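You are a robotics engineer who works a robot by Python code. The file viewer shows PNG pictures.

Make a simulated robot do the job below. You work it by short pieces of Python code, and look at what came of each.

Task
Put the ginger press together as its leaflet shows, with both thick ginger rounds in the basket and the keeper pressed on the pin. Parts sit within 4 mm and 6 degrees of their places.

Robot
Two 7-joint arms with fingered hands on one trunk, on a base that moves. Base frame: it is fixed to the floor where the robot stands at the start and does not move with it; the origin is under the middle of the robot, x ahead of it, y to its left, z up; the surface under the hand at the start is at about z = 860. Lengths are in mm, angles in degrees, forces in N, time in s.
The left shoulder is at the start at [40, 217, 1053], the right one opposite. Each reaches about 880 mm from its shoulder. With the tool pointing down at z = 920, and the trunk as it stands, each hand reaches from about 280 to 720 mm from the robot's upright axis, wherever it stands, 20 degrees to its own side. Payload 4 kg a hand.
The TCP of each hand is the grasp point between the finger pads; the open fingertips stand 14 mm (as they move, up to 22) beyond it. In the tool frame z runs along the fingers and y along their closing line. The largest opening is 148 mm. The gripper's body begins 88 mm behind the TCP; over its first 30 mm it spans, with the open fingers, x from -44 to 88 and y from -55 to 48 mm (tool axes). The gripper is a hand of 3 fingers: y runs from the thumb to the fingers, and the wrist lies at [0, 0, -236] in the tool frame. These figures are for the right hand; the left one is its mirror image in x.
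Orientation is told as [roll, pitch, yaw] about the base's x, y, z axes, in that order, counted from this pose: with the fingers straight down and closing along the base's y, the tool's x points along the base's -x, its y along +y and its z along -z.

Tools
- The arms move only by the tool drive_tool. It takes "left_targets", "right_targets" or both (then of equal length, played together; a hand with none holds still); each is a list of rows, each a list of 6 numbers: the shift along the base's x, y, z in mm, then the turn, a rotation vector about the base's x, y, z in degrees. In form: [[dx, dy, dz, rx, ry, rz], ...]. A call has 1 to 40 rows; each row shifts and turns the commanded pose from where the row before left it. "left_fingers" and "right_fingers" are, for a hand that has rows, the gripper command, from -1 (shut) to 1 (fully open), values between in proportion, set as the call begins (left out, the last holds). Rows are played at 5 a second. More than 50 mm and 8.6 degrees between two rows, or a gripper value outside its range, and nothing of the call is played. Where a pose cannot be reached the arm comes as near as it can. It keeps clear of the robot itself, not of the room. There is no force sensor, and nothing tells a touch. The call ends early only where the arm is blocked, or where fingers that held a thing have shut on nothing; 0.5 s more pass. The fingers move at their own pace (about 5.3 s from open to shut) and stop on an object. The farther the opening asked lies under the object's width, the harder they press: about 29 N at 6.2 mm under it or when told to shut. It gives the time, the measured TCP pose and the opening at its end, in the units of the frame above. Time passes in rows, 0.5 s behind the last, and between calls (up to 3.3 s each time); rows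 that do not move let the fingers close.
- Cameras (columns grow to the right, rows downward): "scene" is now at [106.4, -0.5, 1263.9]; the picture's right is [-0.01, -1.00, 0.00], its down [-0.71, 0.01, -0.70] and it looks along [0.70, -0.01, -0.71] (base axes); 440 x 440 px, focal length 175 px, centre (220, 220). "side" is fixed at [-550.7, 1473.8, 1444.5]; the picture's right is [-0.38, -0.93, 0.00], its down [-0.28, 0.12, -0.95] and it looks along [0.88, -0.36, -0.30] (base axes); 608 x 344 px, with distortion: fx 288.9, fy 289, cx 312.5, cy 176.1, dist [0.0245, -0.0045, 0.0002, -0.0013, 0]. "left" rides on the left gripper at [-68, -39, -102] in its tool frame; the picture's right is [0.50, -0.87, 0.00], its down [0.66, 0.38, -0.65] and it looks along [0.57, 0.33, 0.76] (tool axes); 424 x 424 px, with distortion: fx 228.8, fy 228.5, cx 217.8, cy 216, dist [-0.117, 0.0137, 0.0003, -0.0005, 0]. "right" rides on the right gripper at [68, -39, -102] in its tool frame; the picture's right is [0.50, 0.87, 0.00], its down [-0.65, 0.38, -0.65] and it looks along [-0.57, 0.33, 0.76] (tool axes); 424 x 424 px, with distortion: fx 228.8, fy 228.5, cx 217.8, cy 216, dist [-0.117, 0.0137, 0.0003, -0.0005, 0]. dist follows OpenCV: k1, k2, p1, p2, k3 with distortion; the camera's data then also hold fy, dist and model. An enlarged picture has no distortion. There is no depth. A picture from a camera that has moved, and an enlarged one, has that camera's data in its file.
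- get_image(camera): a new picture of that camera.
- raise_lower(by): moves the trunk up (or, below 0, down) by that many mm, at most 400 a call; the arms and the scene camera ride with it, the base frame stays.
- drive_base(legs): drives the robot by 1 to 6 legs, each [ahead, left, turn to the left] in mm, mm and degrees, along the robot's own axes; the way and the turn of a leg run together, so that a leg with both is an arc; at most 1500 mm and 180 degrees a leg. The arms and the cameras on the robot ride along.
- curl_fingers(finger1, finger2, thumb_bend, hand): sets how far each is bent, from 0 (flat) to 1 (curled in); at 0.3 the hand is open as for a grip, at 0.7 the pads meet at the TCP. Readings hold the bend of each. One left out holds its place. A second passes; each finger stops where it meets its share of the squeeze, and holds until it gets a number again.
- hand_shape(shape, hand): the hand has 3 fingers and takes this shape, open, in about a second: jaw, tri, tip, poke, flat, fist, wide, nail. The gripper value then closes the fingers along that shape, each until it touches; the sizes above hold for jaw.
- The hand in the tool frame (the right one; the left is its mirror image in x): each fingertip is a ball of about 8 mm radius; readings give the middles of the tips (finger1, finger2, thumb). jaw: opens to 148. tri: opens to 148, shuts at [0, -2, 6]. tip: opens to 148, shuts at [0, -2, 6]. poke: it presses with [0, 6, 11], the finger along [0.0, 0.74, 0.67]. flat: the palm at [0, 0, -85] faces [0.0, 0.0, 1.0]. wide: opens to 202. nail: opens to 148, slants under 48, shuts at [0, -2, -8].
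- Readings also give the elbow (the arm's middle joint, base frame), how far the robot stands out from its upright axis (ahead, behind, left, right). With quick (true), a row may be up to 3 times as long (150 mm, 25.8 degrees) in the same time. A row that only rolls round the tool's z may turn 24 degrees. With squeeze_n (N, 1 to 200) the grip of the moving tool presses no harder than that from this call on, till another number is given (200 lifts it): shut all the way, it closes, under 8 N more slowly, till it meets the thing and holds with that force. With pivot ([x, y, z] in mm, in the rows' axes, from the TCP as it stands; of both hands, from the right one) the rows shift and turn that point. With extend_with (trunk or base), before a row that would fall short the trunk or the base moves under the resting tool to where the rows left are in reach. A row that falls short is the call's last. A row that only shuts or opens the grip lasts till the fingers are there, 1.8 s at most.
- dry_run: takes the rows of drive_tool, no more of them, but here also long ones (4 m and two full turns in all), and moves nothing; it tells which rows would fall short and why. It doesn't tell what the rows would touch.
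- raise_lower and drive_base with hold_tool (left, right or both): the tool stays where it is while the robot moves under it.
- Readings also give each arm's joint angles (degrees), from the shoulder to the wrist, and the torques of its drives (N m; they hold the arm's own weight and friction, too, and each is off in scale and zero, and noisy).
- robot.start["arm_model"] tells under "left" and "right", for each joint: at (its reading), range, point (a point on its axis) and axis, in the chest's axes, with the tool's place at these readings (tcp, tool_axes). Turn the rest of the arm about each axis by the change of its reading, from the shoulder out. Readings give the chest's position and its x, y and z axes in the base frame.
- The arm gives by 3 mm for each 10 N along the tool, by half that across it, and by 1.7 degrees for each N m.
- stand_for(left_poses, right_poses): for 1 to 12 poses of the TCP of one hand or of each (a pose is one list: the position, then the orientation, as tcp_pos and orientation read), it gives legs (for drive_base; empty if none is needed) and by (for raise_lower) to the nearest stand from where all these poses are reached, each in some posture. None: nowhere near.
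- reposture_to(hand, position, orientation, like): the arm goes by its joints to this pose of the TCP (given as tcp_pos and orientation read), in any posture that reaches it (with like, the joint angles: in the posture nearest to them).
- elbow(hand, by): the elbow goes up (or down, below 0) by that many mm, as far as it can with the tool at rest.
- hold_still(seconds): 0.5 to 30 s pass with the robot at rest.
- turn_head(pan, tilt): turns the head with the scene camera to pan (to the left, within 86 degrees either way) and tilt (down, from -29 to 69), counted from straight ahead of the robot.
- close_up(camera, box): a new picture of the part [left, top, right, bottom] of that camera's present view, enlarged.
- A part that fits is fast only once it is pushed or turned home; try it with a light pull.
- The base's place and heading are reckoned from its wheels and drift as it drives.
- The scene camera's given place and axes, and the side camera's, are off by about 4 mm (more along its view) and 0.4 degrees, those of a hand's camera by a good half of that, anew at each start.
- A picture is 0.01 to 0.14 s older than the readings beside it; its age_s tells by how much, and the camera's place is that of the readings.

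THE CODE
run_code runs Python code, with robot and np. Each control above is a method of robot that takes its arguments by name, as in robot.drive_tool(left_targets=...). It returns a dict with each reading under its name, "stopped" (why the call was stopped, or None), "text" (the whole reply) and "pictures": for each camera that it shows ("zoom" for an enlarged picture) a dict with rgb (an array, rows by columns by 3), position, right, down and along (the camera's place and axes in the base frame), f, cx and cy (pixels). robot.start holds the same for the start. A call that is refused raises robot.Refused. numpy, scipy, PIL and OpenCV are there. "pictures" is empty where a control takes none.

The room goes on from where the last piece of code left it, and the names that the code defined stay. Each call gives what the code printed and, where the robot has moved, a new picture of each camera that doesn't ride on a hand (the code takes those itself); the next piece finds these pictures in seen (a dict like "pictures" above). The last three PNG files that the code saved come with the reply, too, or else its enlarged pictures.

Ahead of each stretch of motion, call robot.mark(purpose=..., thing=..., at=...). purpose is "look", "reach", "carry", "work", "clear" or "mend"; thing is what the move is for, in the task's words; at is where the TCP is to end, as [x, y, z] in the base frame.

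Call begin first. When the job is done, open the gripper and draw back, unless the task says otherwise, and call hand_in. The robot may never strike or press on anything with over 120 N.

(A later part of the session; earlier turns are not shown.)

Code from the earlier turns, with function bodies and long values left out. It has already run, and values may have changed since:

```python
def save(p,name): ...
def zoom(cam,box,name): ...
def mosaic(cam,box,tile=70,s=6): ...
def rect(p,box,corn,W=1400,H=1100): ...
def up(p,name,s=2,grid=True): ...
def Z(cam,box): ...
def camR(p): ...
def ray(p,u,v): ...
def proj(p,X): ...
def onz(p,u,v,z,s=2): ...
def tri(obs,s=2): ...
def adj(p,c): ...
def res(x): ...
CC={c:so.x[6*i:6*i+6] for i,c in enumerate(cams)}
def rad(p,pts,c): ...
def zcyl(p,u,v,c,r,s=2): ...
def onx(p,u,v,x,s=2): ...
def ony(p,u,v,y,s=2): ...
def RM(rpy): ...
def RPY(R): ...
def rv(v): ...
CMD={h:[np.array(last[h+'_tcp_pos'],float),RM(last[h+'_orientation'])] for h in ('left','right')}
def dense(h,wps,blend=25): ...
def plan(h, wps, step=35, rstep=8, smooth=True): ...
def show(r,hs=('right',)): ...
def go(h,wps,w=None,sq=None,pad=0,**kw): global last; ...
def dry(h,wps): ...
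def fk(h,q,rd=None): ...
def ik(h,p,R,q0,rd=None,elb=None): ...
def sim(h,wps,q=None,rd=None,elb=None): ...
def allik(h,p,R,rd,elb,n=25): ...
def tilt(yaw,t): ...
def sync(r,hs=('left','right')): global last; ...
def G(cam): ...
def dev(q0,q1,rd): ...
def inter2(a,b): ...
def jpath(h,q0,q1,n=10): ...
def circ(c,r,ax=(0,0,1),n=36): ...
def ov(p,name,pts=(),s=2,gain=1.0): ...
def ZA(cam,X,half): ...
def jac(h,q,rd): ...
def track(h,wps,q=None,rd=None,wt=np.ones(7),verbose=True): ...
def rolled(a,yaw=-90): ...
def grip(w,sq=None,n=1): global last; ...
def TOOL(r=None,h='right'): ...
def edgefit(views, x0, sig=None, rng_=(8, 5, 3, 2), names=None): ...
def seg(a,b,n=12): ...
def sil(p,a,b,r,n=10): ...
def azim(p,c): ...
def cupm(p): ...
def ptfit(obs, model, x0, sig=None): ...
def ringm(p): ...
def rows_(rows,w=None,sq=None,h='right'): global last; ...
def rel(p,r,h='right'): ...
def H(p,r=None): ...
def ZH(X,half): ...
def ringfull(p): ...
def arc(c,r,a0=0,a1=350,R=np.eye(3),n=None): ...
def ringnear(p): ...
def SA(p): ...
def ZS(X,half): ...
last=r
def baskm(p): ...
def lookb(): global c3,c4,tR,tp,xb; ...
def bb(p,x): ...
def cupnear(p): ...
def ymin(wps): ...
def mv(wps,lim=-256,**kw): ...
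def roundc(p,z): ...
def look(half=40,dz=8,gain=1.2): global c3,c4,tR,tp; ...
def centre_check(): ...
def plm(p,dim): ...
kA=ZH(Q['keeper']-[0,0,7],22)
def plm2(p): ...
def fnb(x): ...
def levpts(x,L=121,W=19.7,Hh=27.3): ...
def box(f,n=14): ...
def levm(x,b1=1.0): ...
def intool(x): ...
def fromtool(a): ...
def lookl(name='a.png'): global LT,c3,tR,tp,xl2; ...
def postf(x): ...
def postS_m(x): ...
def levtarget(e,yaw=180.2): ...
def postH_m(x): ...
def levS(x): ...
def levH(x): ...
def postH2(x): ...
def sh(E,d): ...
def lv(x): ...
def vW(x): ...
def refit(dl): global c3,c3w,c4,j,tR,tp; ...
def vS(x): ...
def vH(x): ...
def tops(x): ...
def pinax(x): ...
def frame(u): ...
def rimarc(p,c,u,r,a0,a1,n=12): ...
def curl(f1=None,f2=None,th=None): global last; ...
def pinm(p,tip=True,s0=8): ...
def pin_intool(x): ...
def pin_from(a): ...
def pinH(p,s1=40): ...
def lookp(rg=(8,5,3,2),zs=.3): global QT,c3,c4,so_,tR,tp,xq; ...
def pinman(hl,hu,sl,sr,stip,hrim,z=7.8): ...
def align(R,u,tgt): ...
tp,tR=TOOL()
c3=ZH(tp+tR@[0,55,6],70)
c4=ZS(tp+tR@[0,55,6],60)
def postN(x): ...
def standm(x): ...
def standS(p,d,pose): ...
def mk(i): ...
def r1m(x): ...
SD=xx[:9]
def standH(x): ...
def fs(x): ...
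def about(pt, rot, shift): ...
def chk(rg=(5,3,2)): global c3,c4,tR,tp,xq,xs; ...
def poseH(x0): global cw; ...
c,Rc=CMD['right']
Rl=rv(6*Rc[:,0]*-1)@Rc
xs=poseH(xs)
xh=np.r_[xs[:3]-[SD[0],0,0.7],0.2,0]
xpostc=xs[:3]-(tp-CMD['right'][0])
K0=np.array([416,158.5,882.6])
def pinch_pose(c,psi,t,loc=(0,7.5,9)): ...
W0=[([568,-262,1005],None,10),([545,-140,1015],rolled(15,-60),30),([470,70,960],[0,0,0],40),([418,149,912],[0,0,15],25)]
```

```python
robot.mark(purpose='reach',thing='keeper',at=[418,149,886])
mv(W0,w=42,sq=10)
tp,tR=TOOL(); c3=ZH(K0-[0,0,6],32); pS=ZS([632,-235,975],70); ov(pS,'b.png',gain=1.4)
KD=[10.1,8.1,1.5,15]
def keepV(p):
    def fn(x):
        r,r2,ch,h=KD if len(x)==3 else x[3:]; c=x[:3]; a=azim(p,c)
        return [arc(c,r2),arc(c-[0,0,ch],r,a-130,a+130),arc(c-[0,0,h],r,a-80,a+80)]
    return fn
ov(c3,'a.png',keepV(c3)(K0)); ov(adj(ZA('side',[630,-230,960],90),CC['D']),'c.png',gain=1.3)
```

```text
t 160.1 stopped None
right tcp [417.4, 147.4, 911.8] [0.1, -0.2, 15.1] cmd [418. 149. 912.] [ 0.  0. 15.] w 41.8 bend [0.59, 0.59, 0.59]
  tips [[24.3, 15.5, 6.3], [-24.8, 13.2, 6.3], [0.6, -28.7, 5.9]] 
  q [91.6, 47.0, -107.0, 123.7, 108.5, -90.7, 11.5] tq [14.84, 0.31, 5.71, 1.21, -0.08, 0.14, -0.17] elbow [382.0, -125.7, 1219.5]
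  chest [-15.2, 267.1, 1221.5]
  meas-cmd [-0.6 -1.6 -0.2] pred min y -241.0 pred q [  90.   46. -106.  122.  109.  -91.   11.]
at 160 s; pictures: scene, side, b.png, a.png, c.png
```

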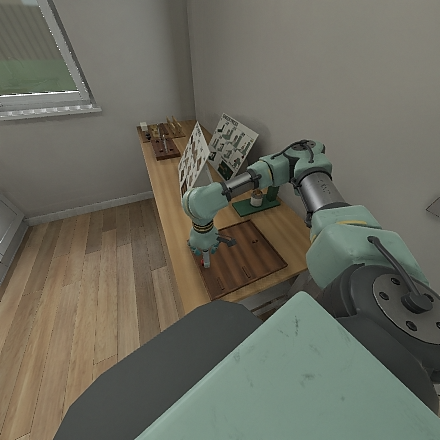

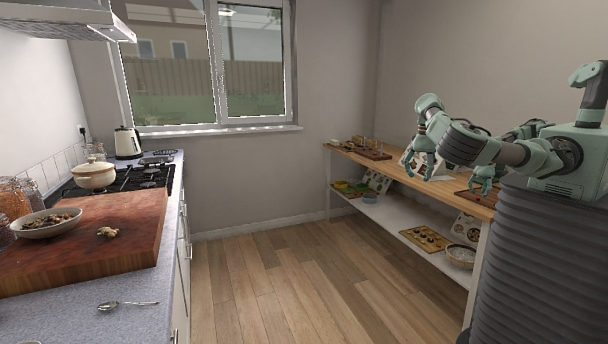

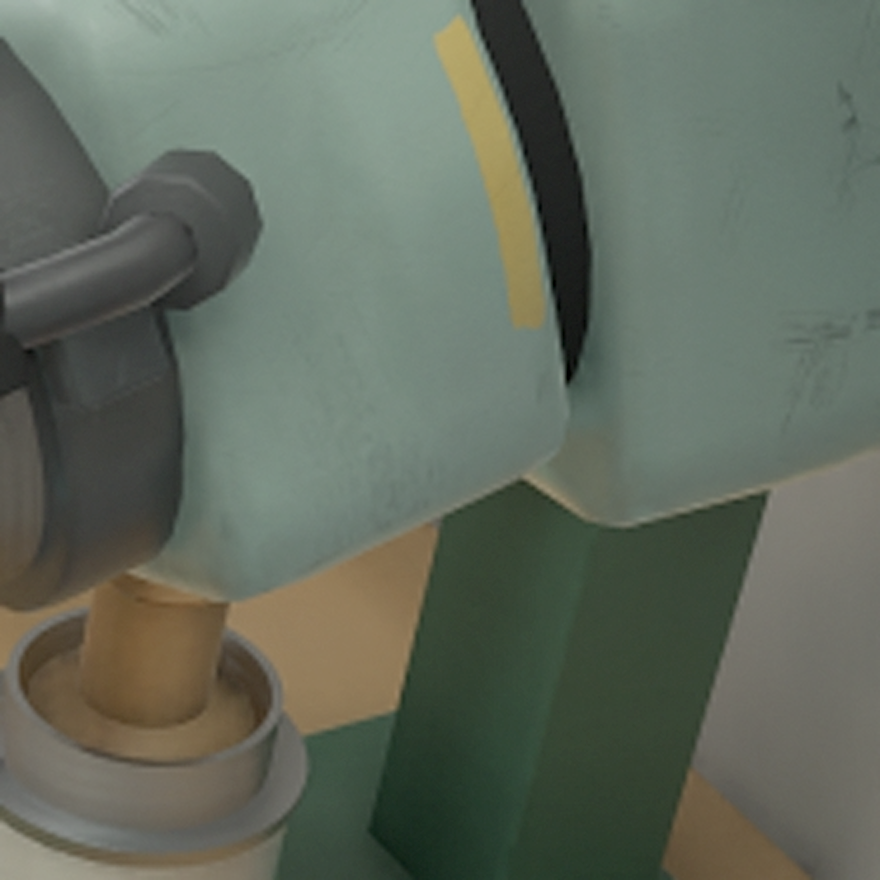

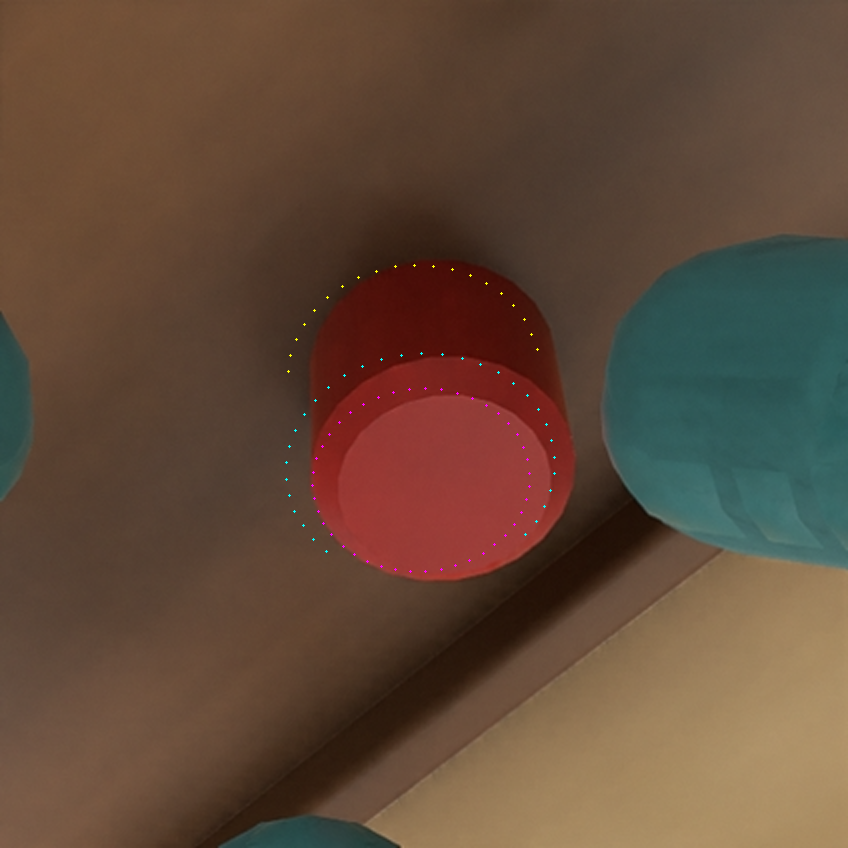

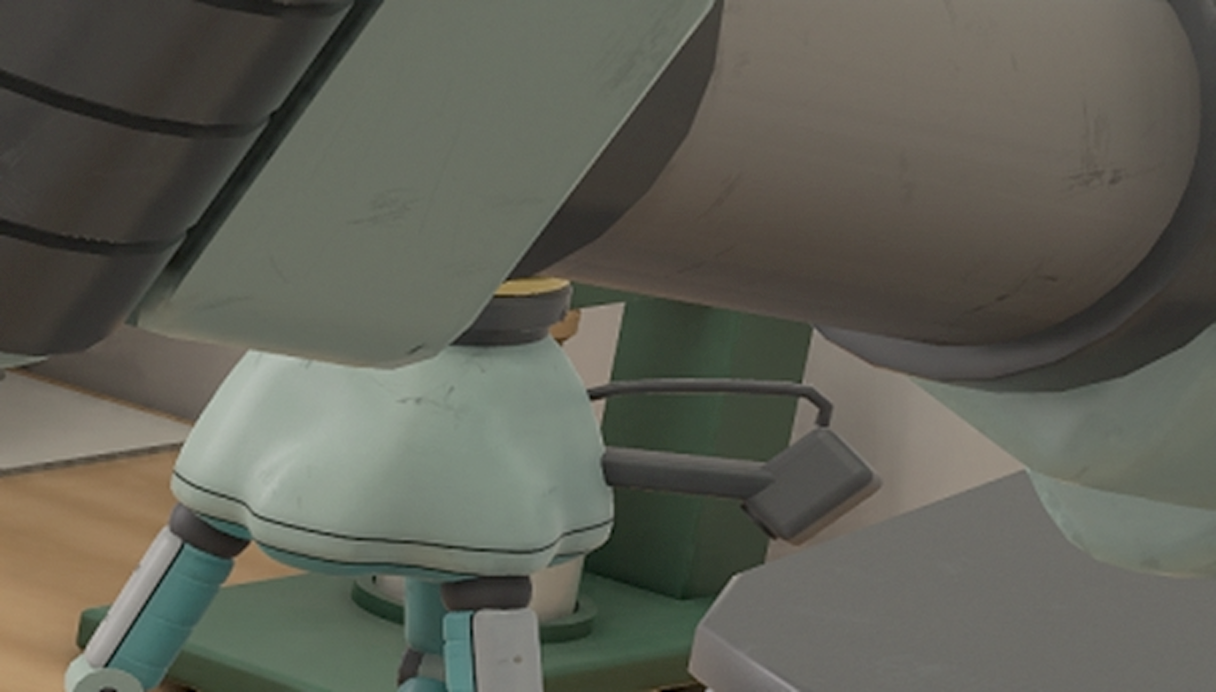

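```python
x=edgefit([(c3,keepV(c3))],np.r_[K0+[-1.2,1.3,0.4],10,8,1.8,16],sig=[9,9,.3,.3,1,1,2],rng_=(5,3,2),names=['c.png']); KD=list(x[3:]); K1=x[:3]
t=np.r_[K1[:2],K1[2]-KD[3]+10]-tR@[-0.2,11.0,6]; d=t-tp; print(d); c=CMD['right'][0]
mv([(c+d+[0,0,9],None,10),(c+d,None,4)],w=34)
curl(0.68,0.68)
def lookk(half=32):
    global tp,tR,c3,c4
    tp,tR=TOOL(); c3=ZH(tp+tR@[0,8,8],half); c4=ZS(tp+tR@[0,8,8],45); ov(c3,'a.png',gain=1.3); ov(c4,'b.png',gain=1.3)
lookk()
```

```text
fit [415.1  160.11 883.    10.     8.17   2.5   17.37] med res 0.25 n 91
[  0.36   2.02 -30.19]
t 161.7 stopped None
right tcp [418.7, 149.7, 880.7] [0.1, 0.0, 15.1] cmd [418.36 151.02 881.81] [ 0.  0. 15.] w 33.1 bend [0.61, 0.61, 0.61]
  tips [[21.9, 12.1, 5.4], [-21.8, 12.7, 7.1], [-0.1, -25.6, 6.1]] 
  q [87.3, 45.9, -107.5, 121.8, 103.7, -88.8, 11.1] tq [14.93, 0.0, 5.26, 1.0, -0.09, 0.13, -0.16] elbow [383.9, -116.8, 1198.6]
  chest [-15.2, 266.8, 1221.5]
  meas-cmd [ 0.34 -1.32 -1.11] pred min y -120.0 pred q [  87.   46. -107.  121.  103.  -88.   10.]
t 163.0 None bend [0.63, 0.63, 0.61] tips [[16.3, 8.5, 8.5], [-16.0, 8.1, 8.7], [-0.1, -25.6, 6.1]] w 22.4
at 163 s; pictures: scene, side, c.png, a.png, b.png
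```

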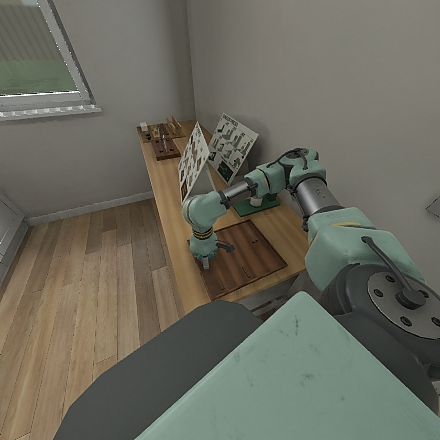

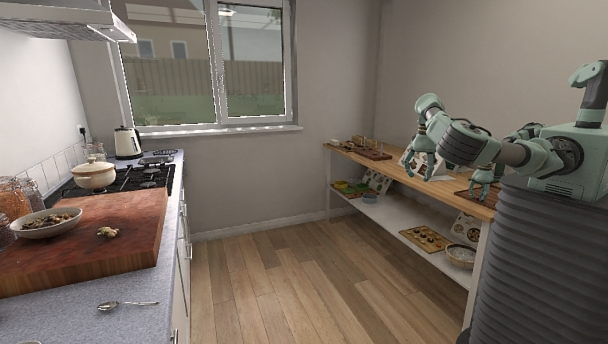

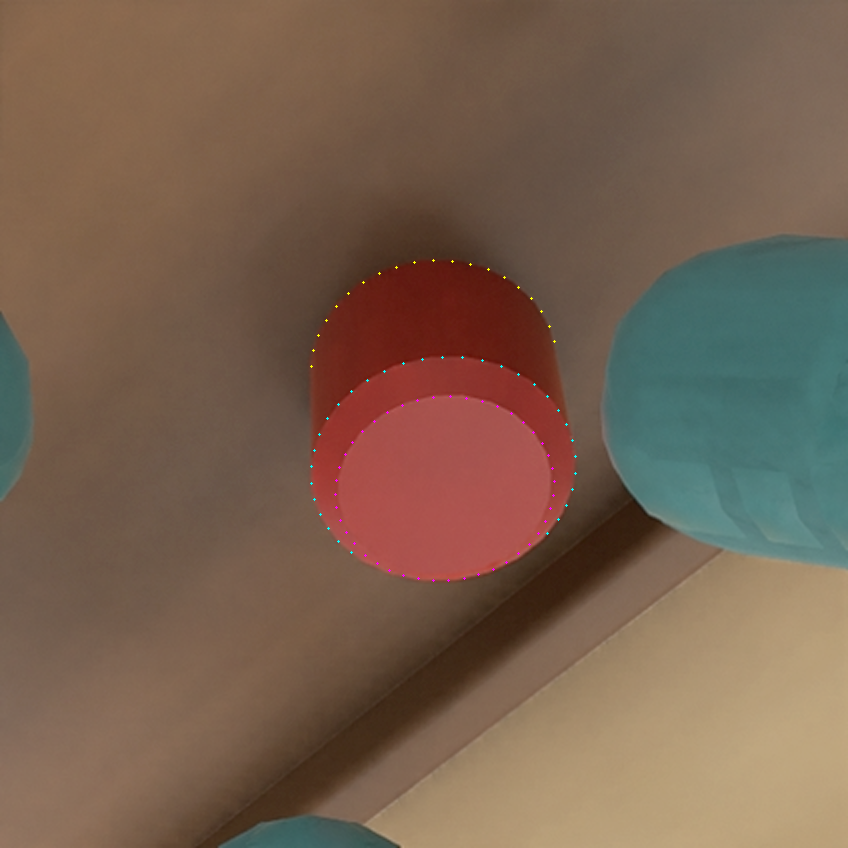

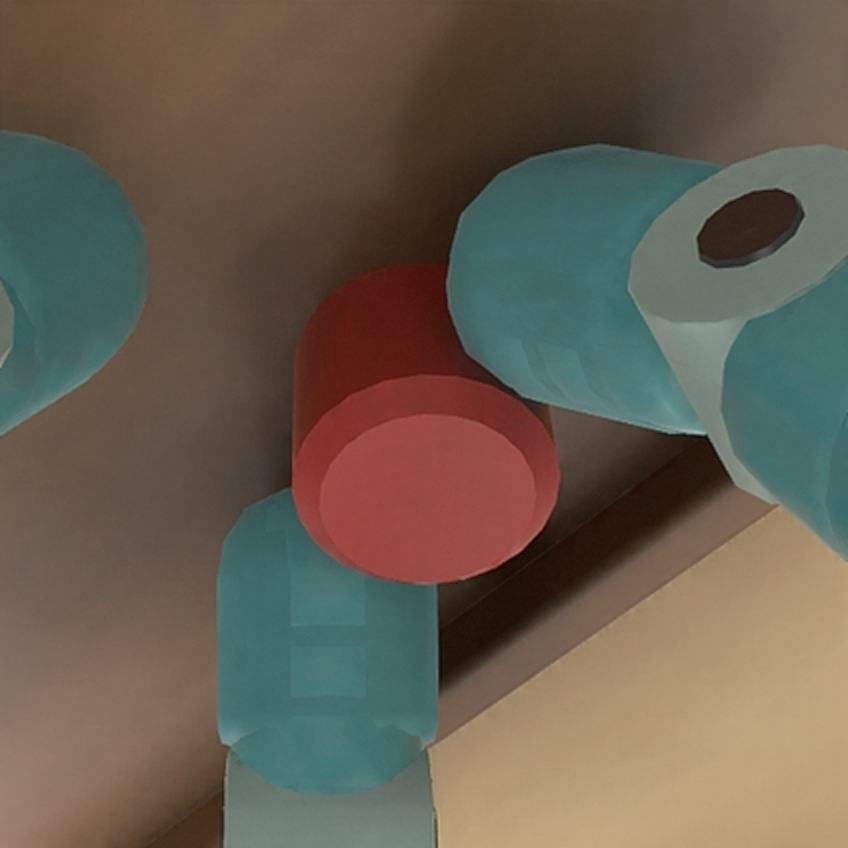

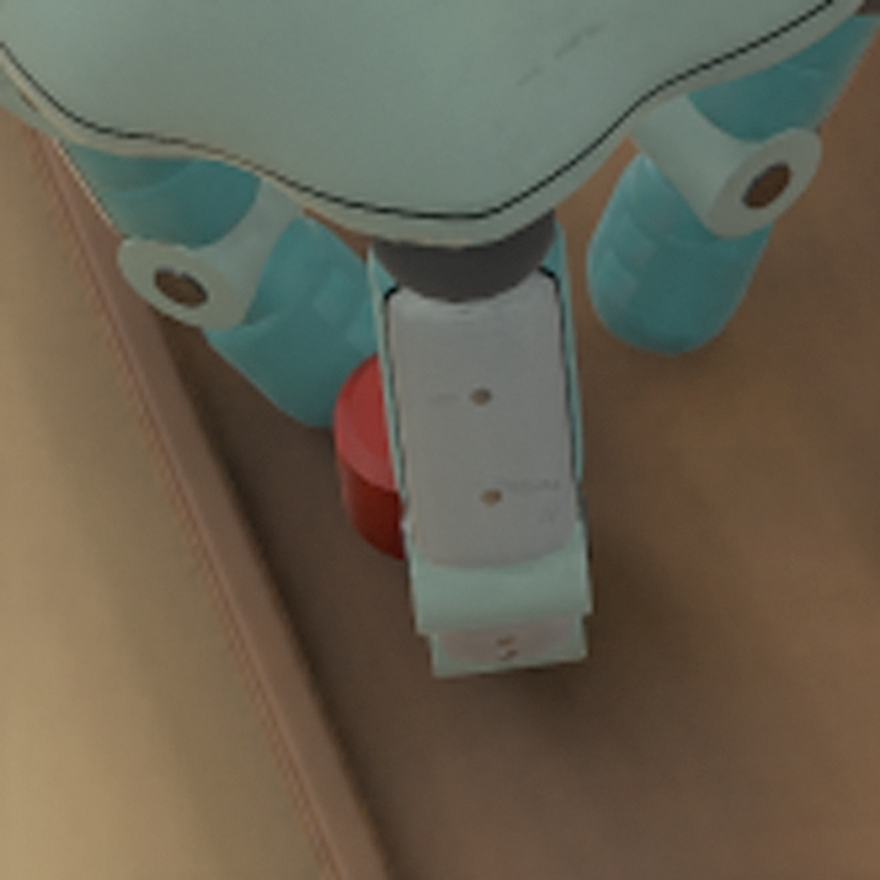

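```python
KD=[10,8,2,17]
def keepB(p,full=False):   # seen from the closed end; x: centre of closed end, tilt about tool x, y
    def fn(x):
        r,r2,ch,h=KD if len(x)==5 else x[5:]; c=tp+tR@x[:3]; u=tR@rv([x[3],x[4],0])@[0,0,1.]
        return [rimarc(p,c,u,r2,-125,125,32),rimarc(p,c+ch*u,u,r,-125,125,32),rimarc(p,c+h*u,u,r,-80,80,24)]
    return fn
xk=edgefit([(c3,keepB(c3))],np.r_[0,9.3,-1,0,0,KD],sig=[3,3,3,.2,.2,.01,.5,.5,2],rng_=(8,5,3,2)); KD=list(xk[5:]); print('tray z',tp[2]-xk[2]-KD[3],'cmd',CMD['right'][0][2],tp[2])
robot.mark(purpose='carry',thing='keeper, on to its side',at=[478,64,892])
rows_([(0,0,2),(0,0,4),(1,-1,6),(3,-4,7)])
lookk(); xk=edgefit([(c3,keepB(c3))],xk[:5],sig=[3,3,1,5,5],rng_=(8,5,3,2),names=['a.png'])
```

```text
fit [-0.65  8.93  0.78  0.3  -0.05 10.    7.95  1.94 16.84] med res 0.14 n 83
tray z 865.3821599074195 cmd 881.8130465993107 883.0
t 164.5 stopped None
right tcp [422.7, 143.6, 902.0] [0.1, -0.1, 15.1] cmd [422.36 146.02 900.81] [ 0.  0. 15.] w 22.5 bend [0.63, 0.63, 0.61]
  tips [[17.0, 8.3, 8.9], [-14.6, 7.8, 9.9], [-0.1, -25.6, 6.1]] 
  q [90.0, 47.1, -107.1, 122.3, 106.9, -90.0, 10.1] tq [15.8, 0.63, 5.28, 1.37, 0.02, 0.01, -0.12] elbow [384.1, -124.3, 1209.9]
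  chest [-14.1, 266.6, 1219.8]
fit [-0.05  8.58  1.9  -0.66  1.81] med res 0.16 n 86
at 165 s; pictures: scene, side, b.png, a.png
```

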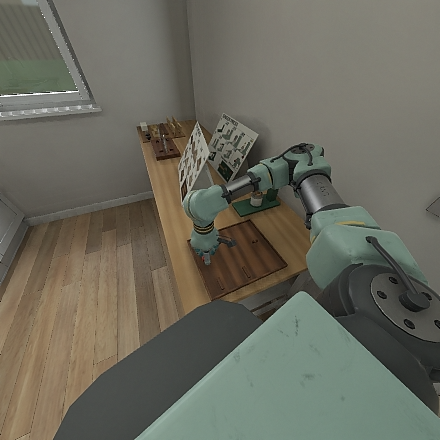

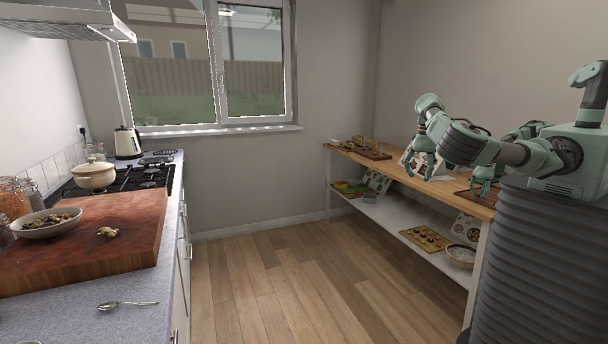

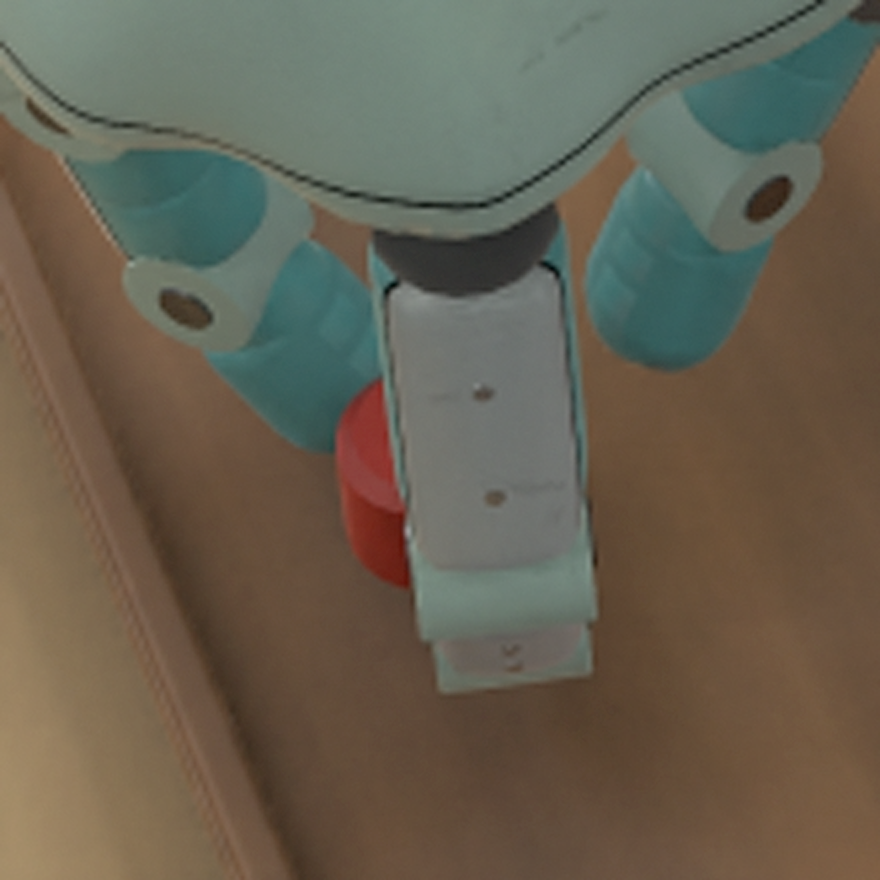

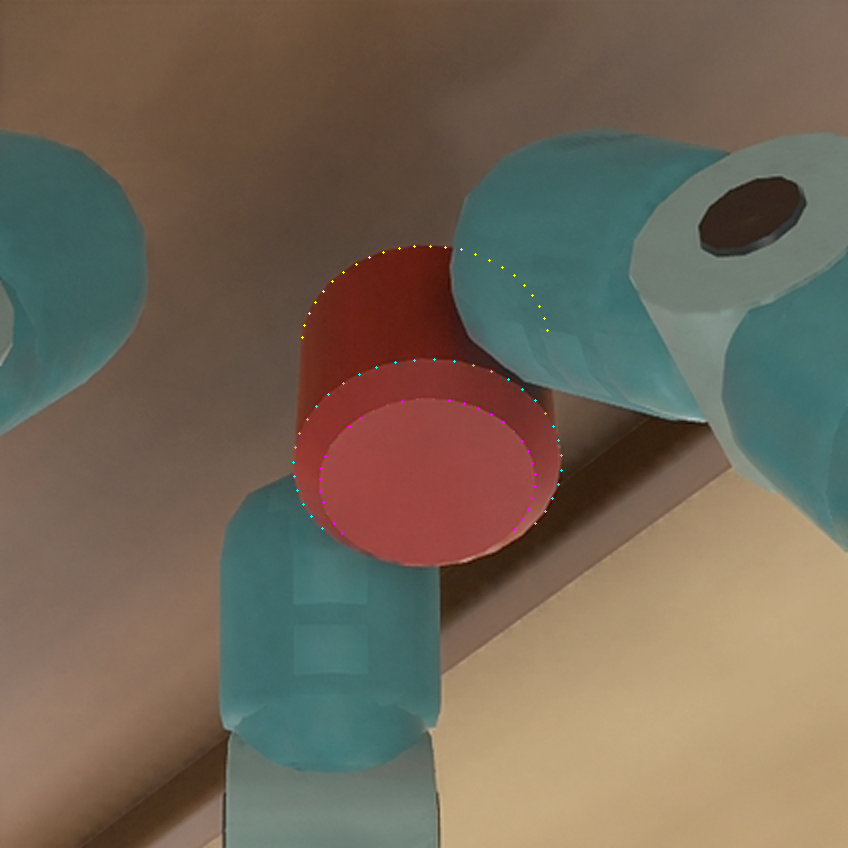

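```python
mv([([450,105,908],tilt(24,30),12),([476,66,902],tilt(30,60),12),([478,64,893.3],tilt(30,60),3)],rstep=6)
lookk(45); xk=edgefit([(c3,keepB(c3))],xk[:5],sig=[3,3,1,5,5],rng_=(8,5,3,2),names=['a.png'])
cd=adj(ZA('side',tp+[0,0,-15],45),CC['D']); ov(cd,'c.png',gain=1.4)
```

```text
t 168.2 stopped None
right tcp [478.2, 63.2, 892.7] [-60.1, -0.1, 29.9] cmd [478.   64.  893.3] [-60.   0.  30.] w 22.5 bend [0.63, 0.63, 0.61]
  tips [[17.0, 8.3, 8.9], [-14.6, 7.8, 9.9], [-0.1, -25.6, 6.1]] 
  q [92.9, 15.8, -139.6, 113.1, 114.9, -132.4, 46.6] tq [17.17, 0.54, 3.44, 0.57, -0.1, -0.38, -0.19] elbow [433.6, 57.9, 1217.2]
  chest [-14.3, 267.0, 1222.1]
  meas-cmd [ 0.2 -0.8 -0.6] pred min y -114.0 pred q [  95.   12. -144.  112.  113. -124.   43.]
fit [-0.09  8.71  2.08 -0.28  1.48] med res 0.17 n 89
at 168 s; pictures: scene, side, b.png, a.png, c.png
```

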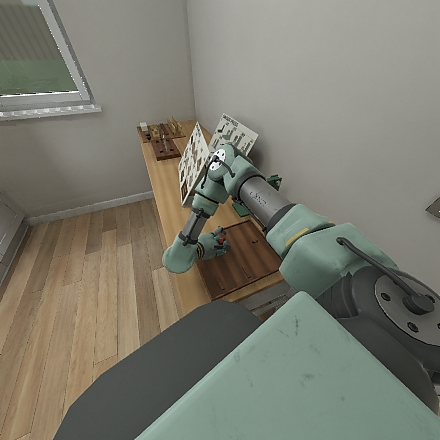

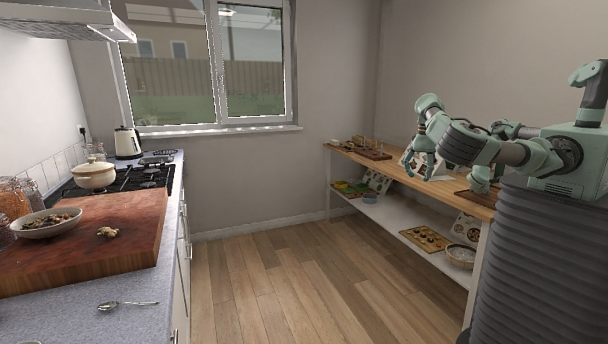

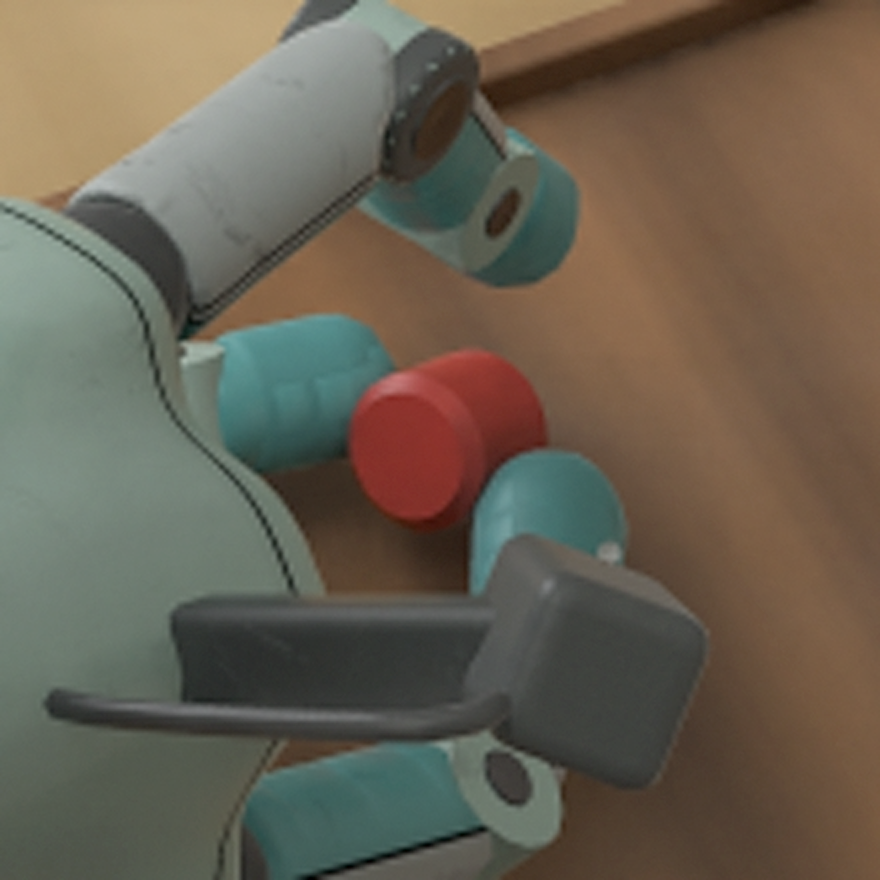

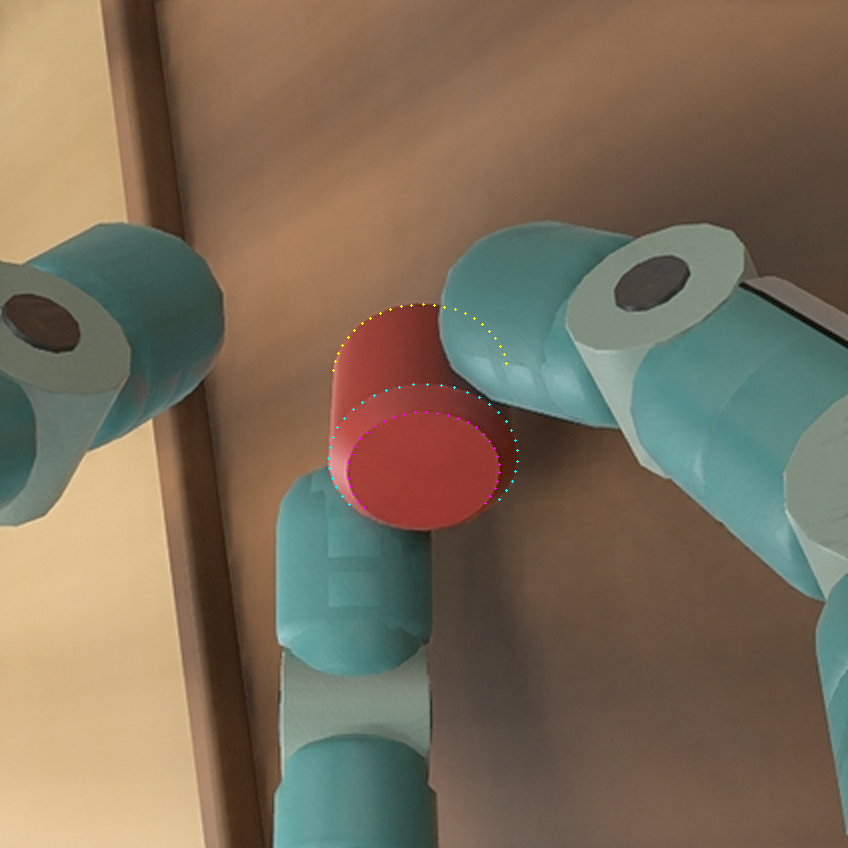

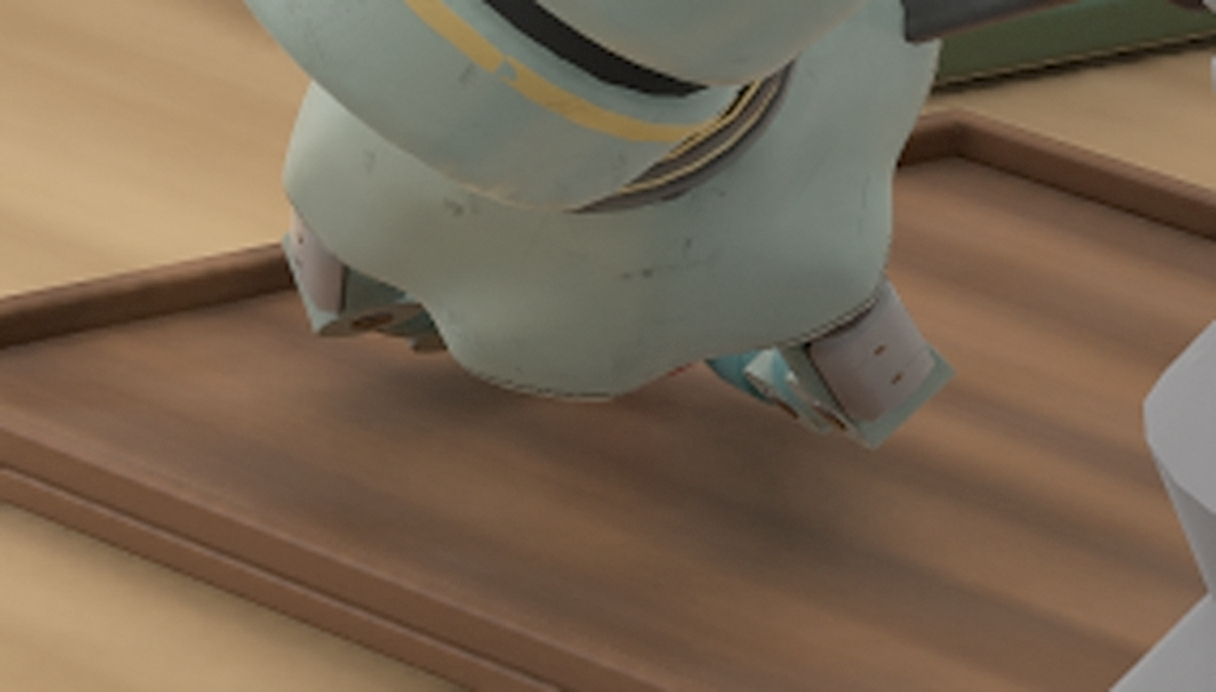

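```python
curl(0.615,0.615); lookk(40)
```

```text
t 170.2 None bend [0.61, 0.61, 0.61] tips [[21.0, 12.1, 6.5], [-21.0, 11.6, 6.2], [-0.1, -25.6, 6.1]] w 27.9
at 170 s; pictures: scene, side, a.png, b.png
```

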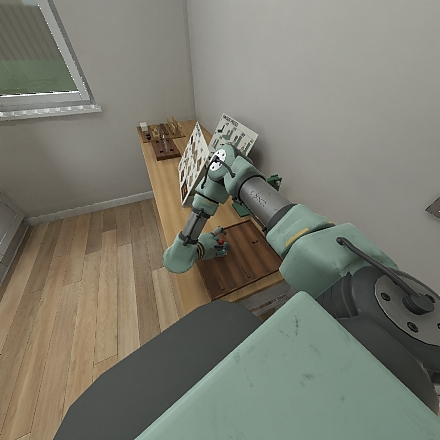

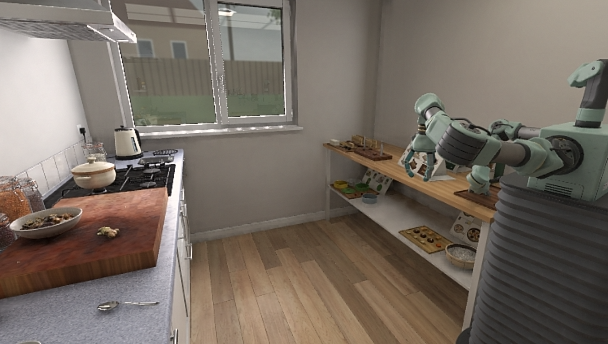

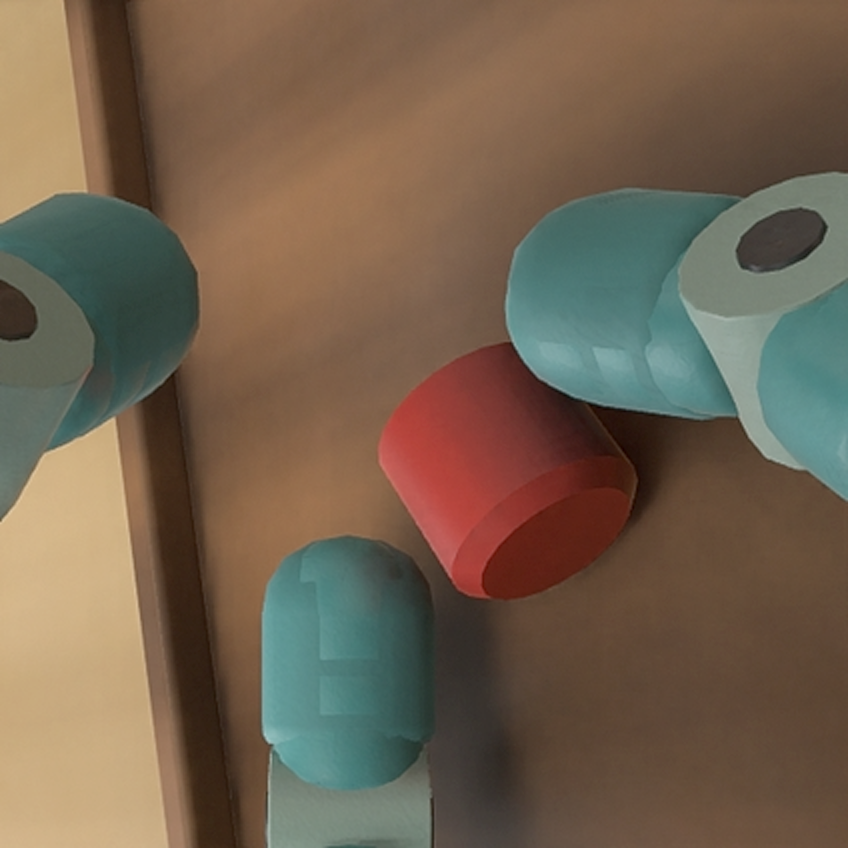

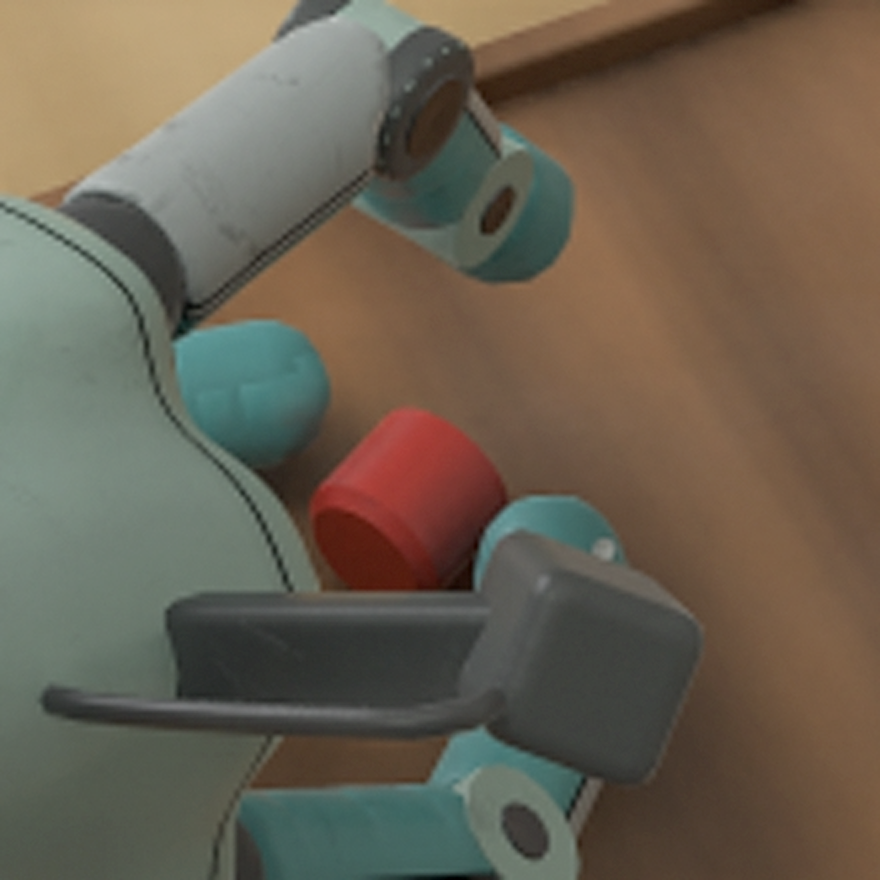

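```python
def kax(x): return rv([0,0,x[3]])@rv([0,-x[4],0])@np.array([1.,0,0])
def keepW(p):
    def fn(x):  # centre of closed end, heading and elevation of the direction to the hole
        r,r2,ch,h=KD; c=np.array(x[:3]); u=kax(x)
        return [rimarc(p,c,u,r2,-179,179,48),rimarc(p,c+ch*u,u,r,-100,100,32),rimarc(p,c+h*u,u,r,-90,90,24)]
    return fn
x0=np.r_[tp+tR@[3,18,0],-40,0]
x=ptfit([(c3,0,[(482,580),(500,545),(545,507),(600,488),(628,505),(600,555),(545,590)]),(c3,1,[(452,578),(470,530),(530,480),(600,456)]),(c3,2,[(379,450),(410,390),(460,357),(505,343)])],lambda p,x:keepW(p)(x),x0,sig=[20,20,20,50,5])
kw_=edgefit([(c3,keepW(c3))],x,sig=[3,3,3,5,1],rng_=(4,3,2),names=['a.png']); ov(c4,'b.png',keepW(c4)(kw_))
kc=kw_[:3]+8.45*kax(kw_); print('centre',kc,'in tool',tR.T@(kc-tp),'tp',tp)
for f in last['right_fingertips'][:2]:
    w=tp+tR@(np.array(f)+[0,1,0])-kc; u=kax(kw_); print('finger axial %.1f lateral %.1f up %.1f'%(w@u,w@np.cross([0,0,1],u),w[2]))
```

```text
ptfit [469.23  72.58 875.24 -59.33   0.17] rms 0.89
fit [468.98  72.65 875.43 -59.74   0.24] med res 0.20 n 104
centre [473.24  65.35 875.47] in tool [ 1.98 17.33  4.87] tp [477.2  62.5 892.9]
finger axial 3.4 lateral -19.0 up 2.9
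finger axial 3.7 lateral 23.0 up 3.4
at 170 s; pictures: a.png, b.png
```

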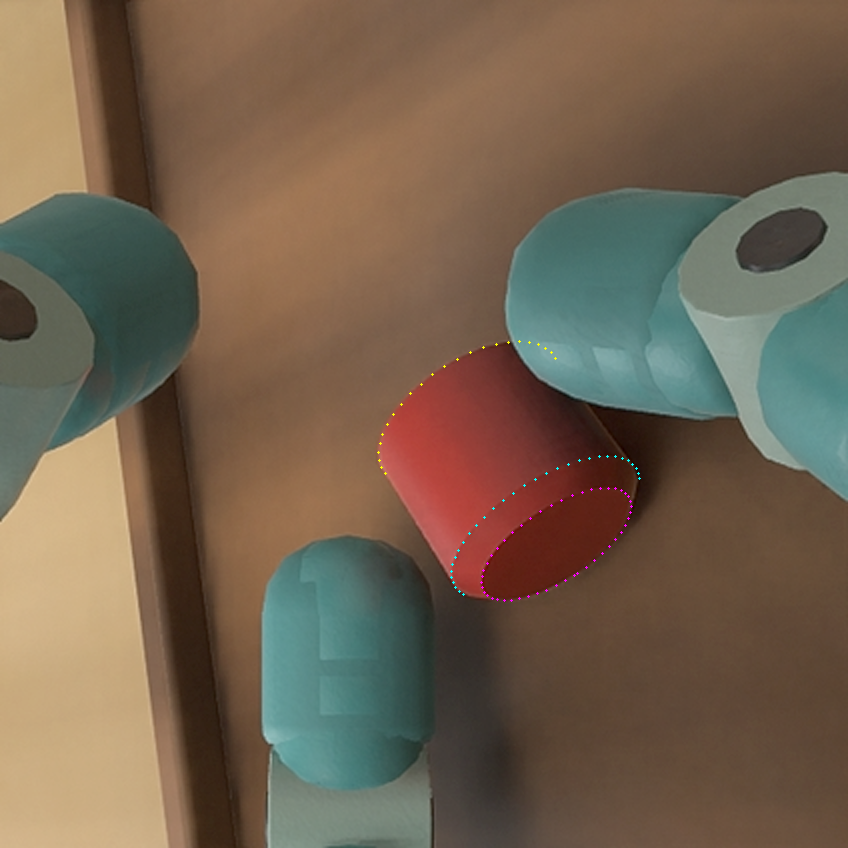

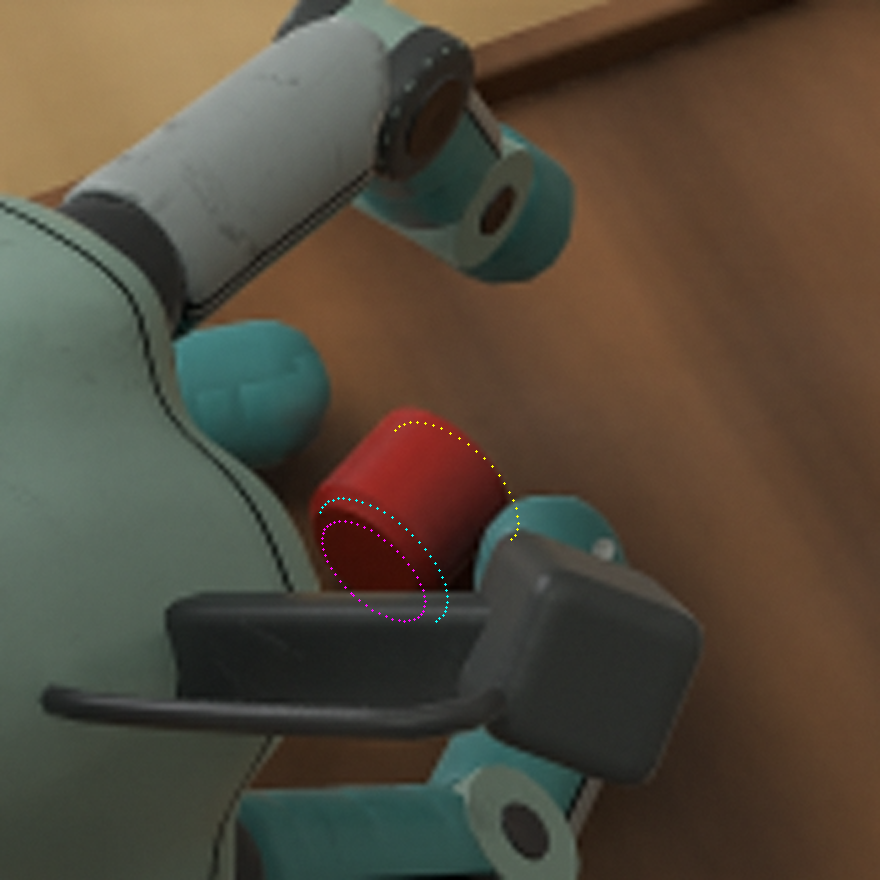

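```python
import inspect
lookk(45)
p=H(G('right')); ov(p,'c.png',gain=1.3)
```

```text
at 170 s; pictures: a.png, b.png, c.png
```

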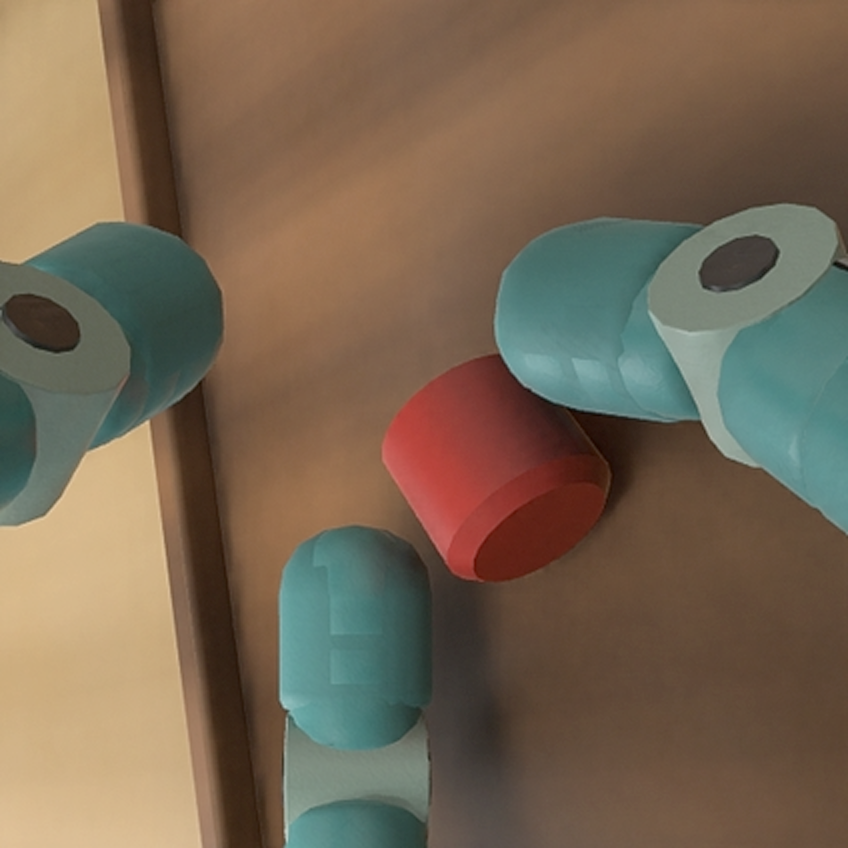

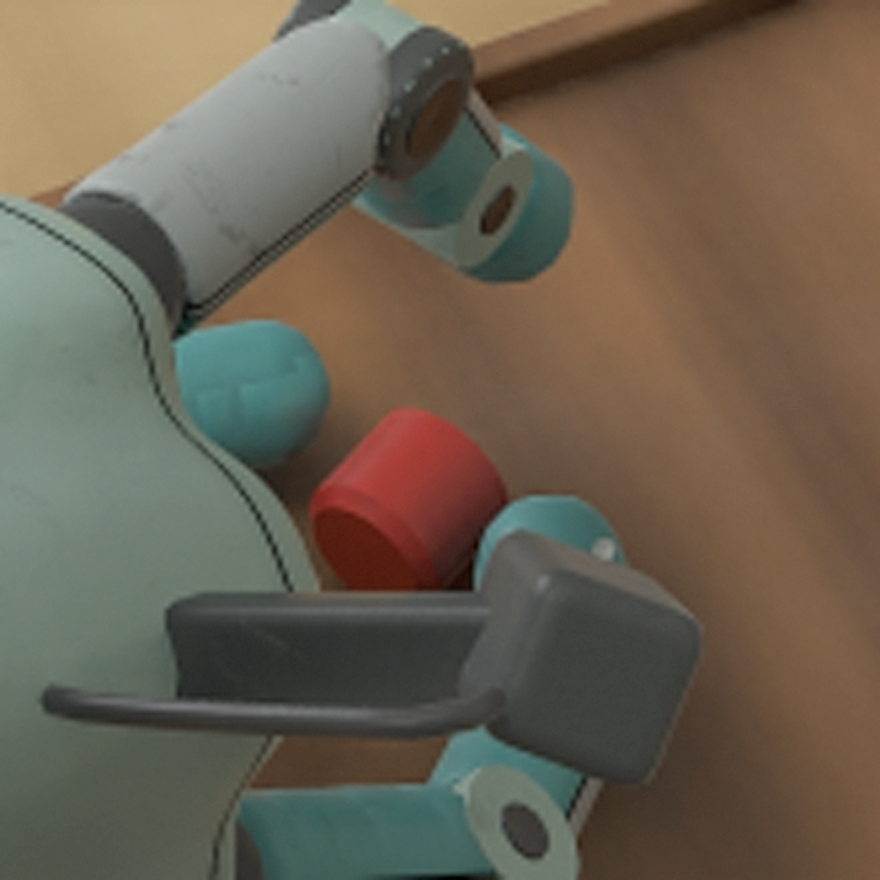

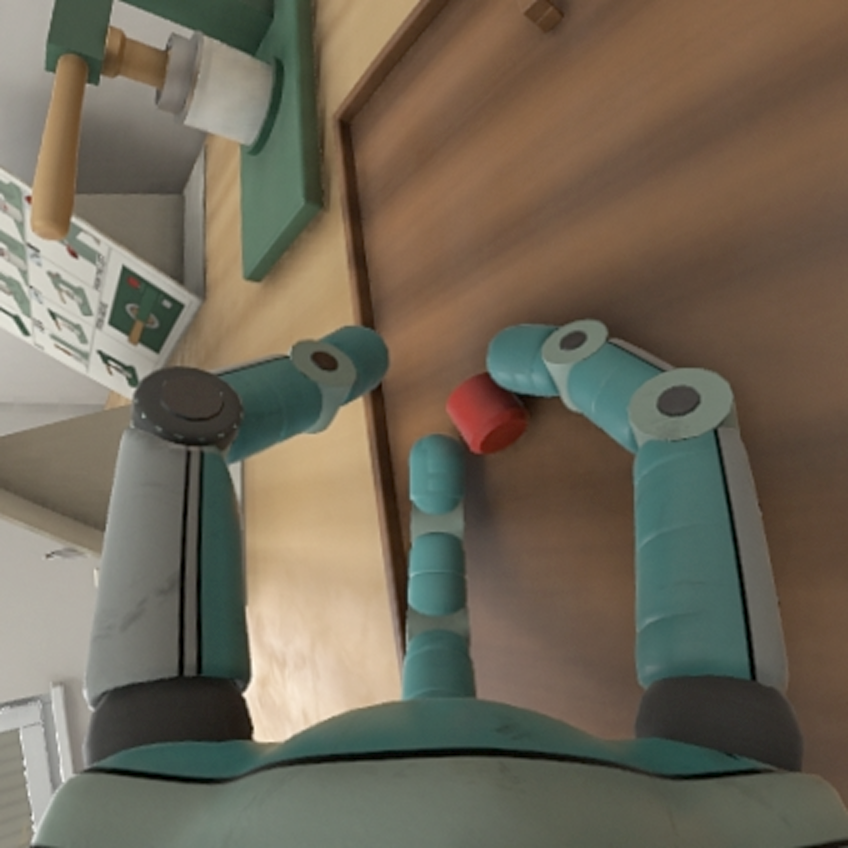

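```python
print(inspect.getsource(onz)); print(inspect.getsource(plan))
print(onz(p,[[352,130],[370,300],[400,590],[440,10],[545,25]],866))
x=edgefit([(c3,keepW(c3))],kw_,sig=[3,3,.3,10,1]); print(kw_,kc)
u=kax(kw_); pc=np.array(kw_[:3])+(KD[3]-10)*u; print(pc)
for t in (0,-3):
    P,R=pinch_pose(pc,30.3,t,(-0.2,11.2,6)); print(P,RPY(R),'thumb',P+R@[0,-82,6])
    Rp=rv([-30,0,0])@tilt(-90,t)
    wps=[(P,R),(P+[0,0,60],R),([560,-110,1040],rv([-15,0,0])@tilt(-35,t)),([668,-255,1035],Rp),([668,-271,996],Rp)]
    track('right',wps); dry('right',wps)
```

```text
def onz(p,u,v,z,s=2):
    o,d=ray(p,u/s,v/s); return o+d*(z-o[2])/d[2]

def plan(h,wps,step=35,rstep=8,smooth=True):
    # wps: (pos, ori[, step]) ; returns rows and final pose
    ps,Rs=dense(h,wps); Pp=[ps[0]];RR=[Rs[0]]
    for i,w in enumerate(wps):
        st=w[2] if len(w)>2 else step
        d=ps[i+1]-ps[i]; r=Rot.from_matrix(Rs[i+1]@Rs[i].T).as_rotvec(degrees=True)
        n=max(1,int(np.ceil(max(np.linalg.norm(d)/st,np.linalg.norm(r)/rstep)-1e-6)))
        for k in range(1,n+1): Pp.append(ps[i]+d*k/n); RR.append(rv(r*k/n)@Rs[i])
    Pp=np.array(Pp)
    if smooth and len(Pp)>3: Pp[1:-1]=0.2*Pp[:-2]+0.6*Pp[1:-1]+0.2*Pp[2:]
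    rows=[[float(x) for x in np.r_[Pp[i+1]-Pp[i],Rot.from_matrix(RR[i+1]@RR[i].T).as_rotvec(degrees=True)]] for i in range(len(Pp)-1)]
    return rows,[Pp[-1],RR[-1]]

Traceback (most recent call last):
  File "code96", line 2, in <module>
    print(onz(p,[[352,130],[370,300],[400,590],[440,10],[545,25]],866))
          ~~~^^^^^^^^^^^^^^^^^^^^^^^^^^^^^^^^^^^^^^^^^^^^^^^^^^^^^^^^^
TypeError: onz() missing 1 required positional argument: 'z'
at 170 s; pictures: none, as the robot has not moved
```

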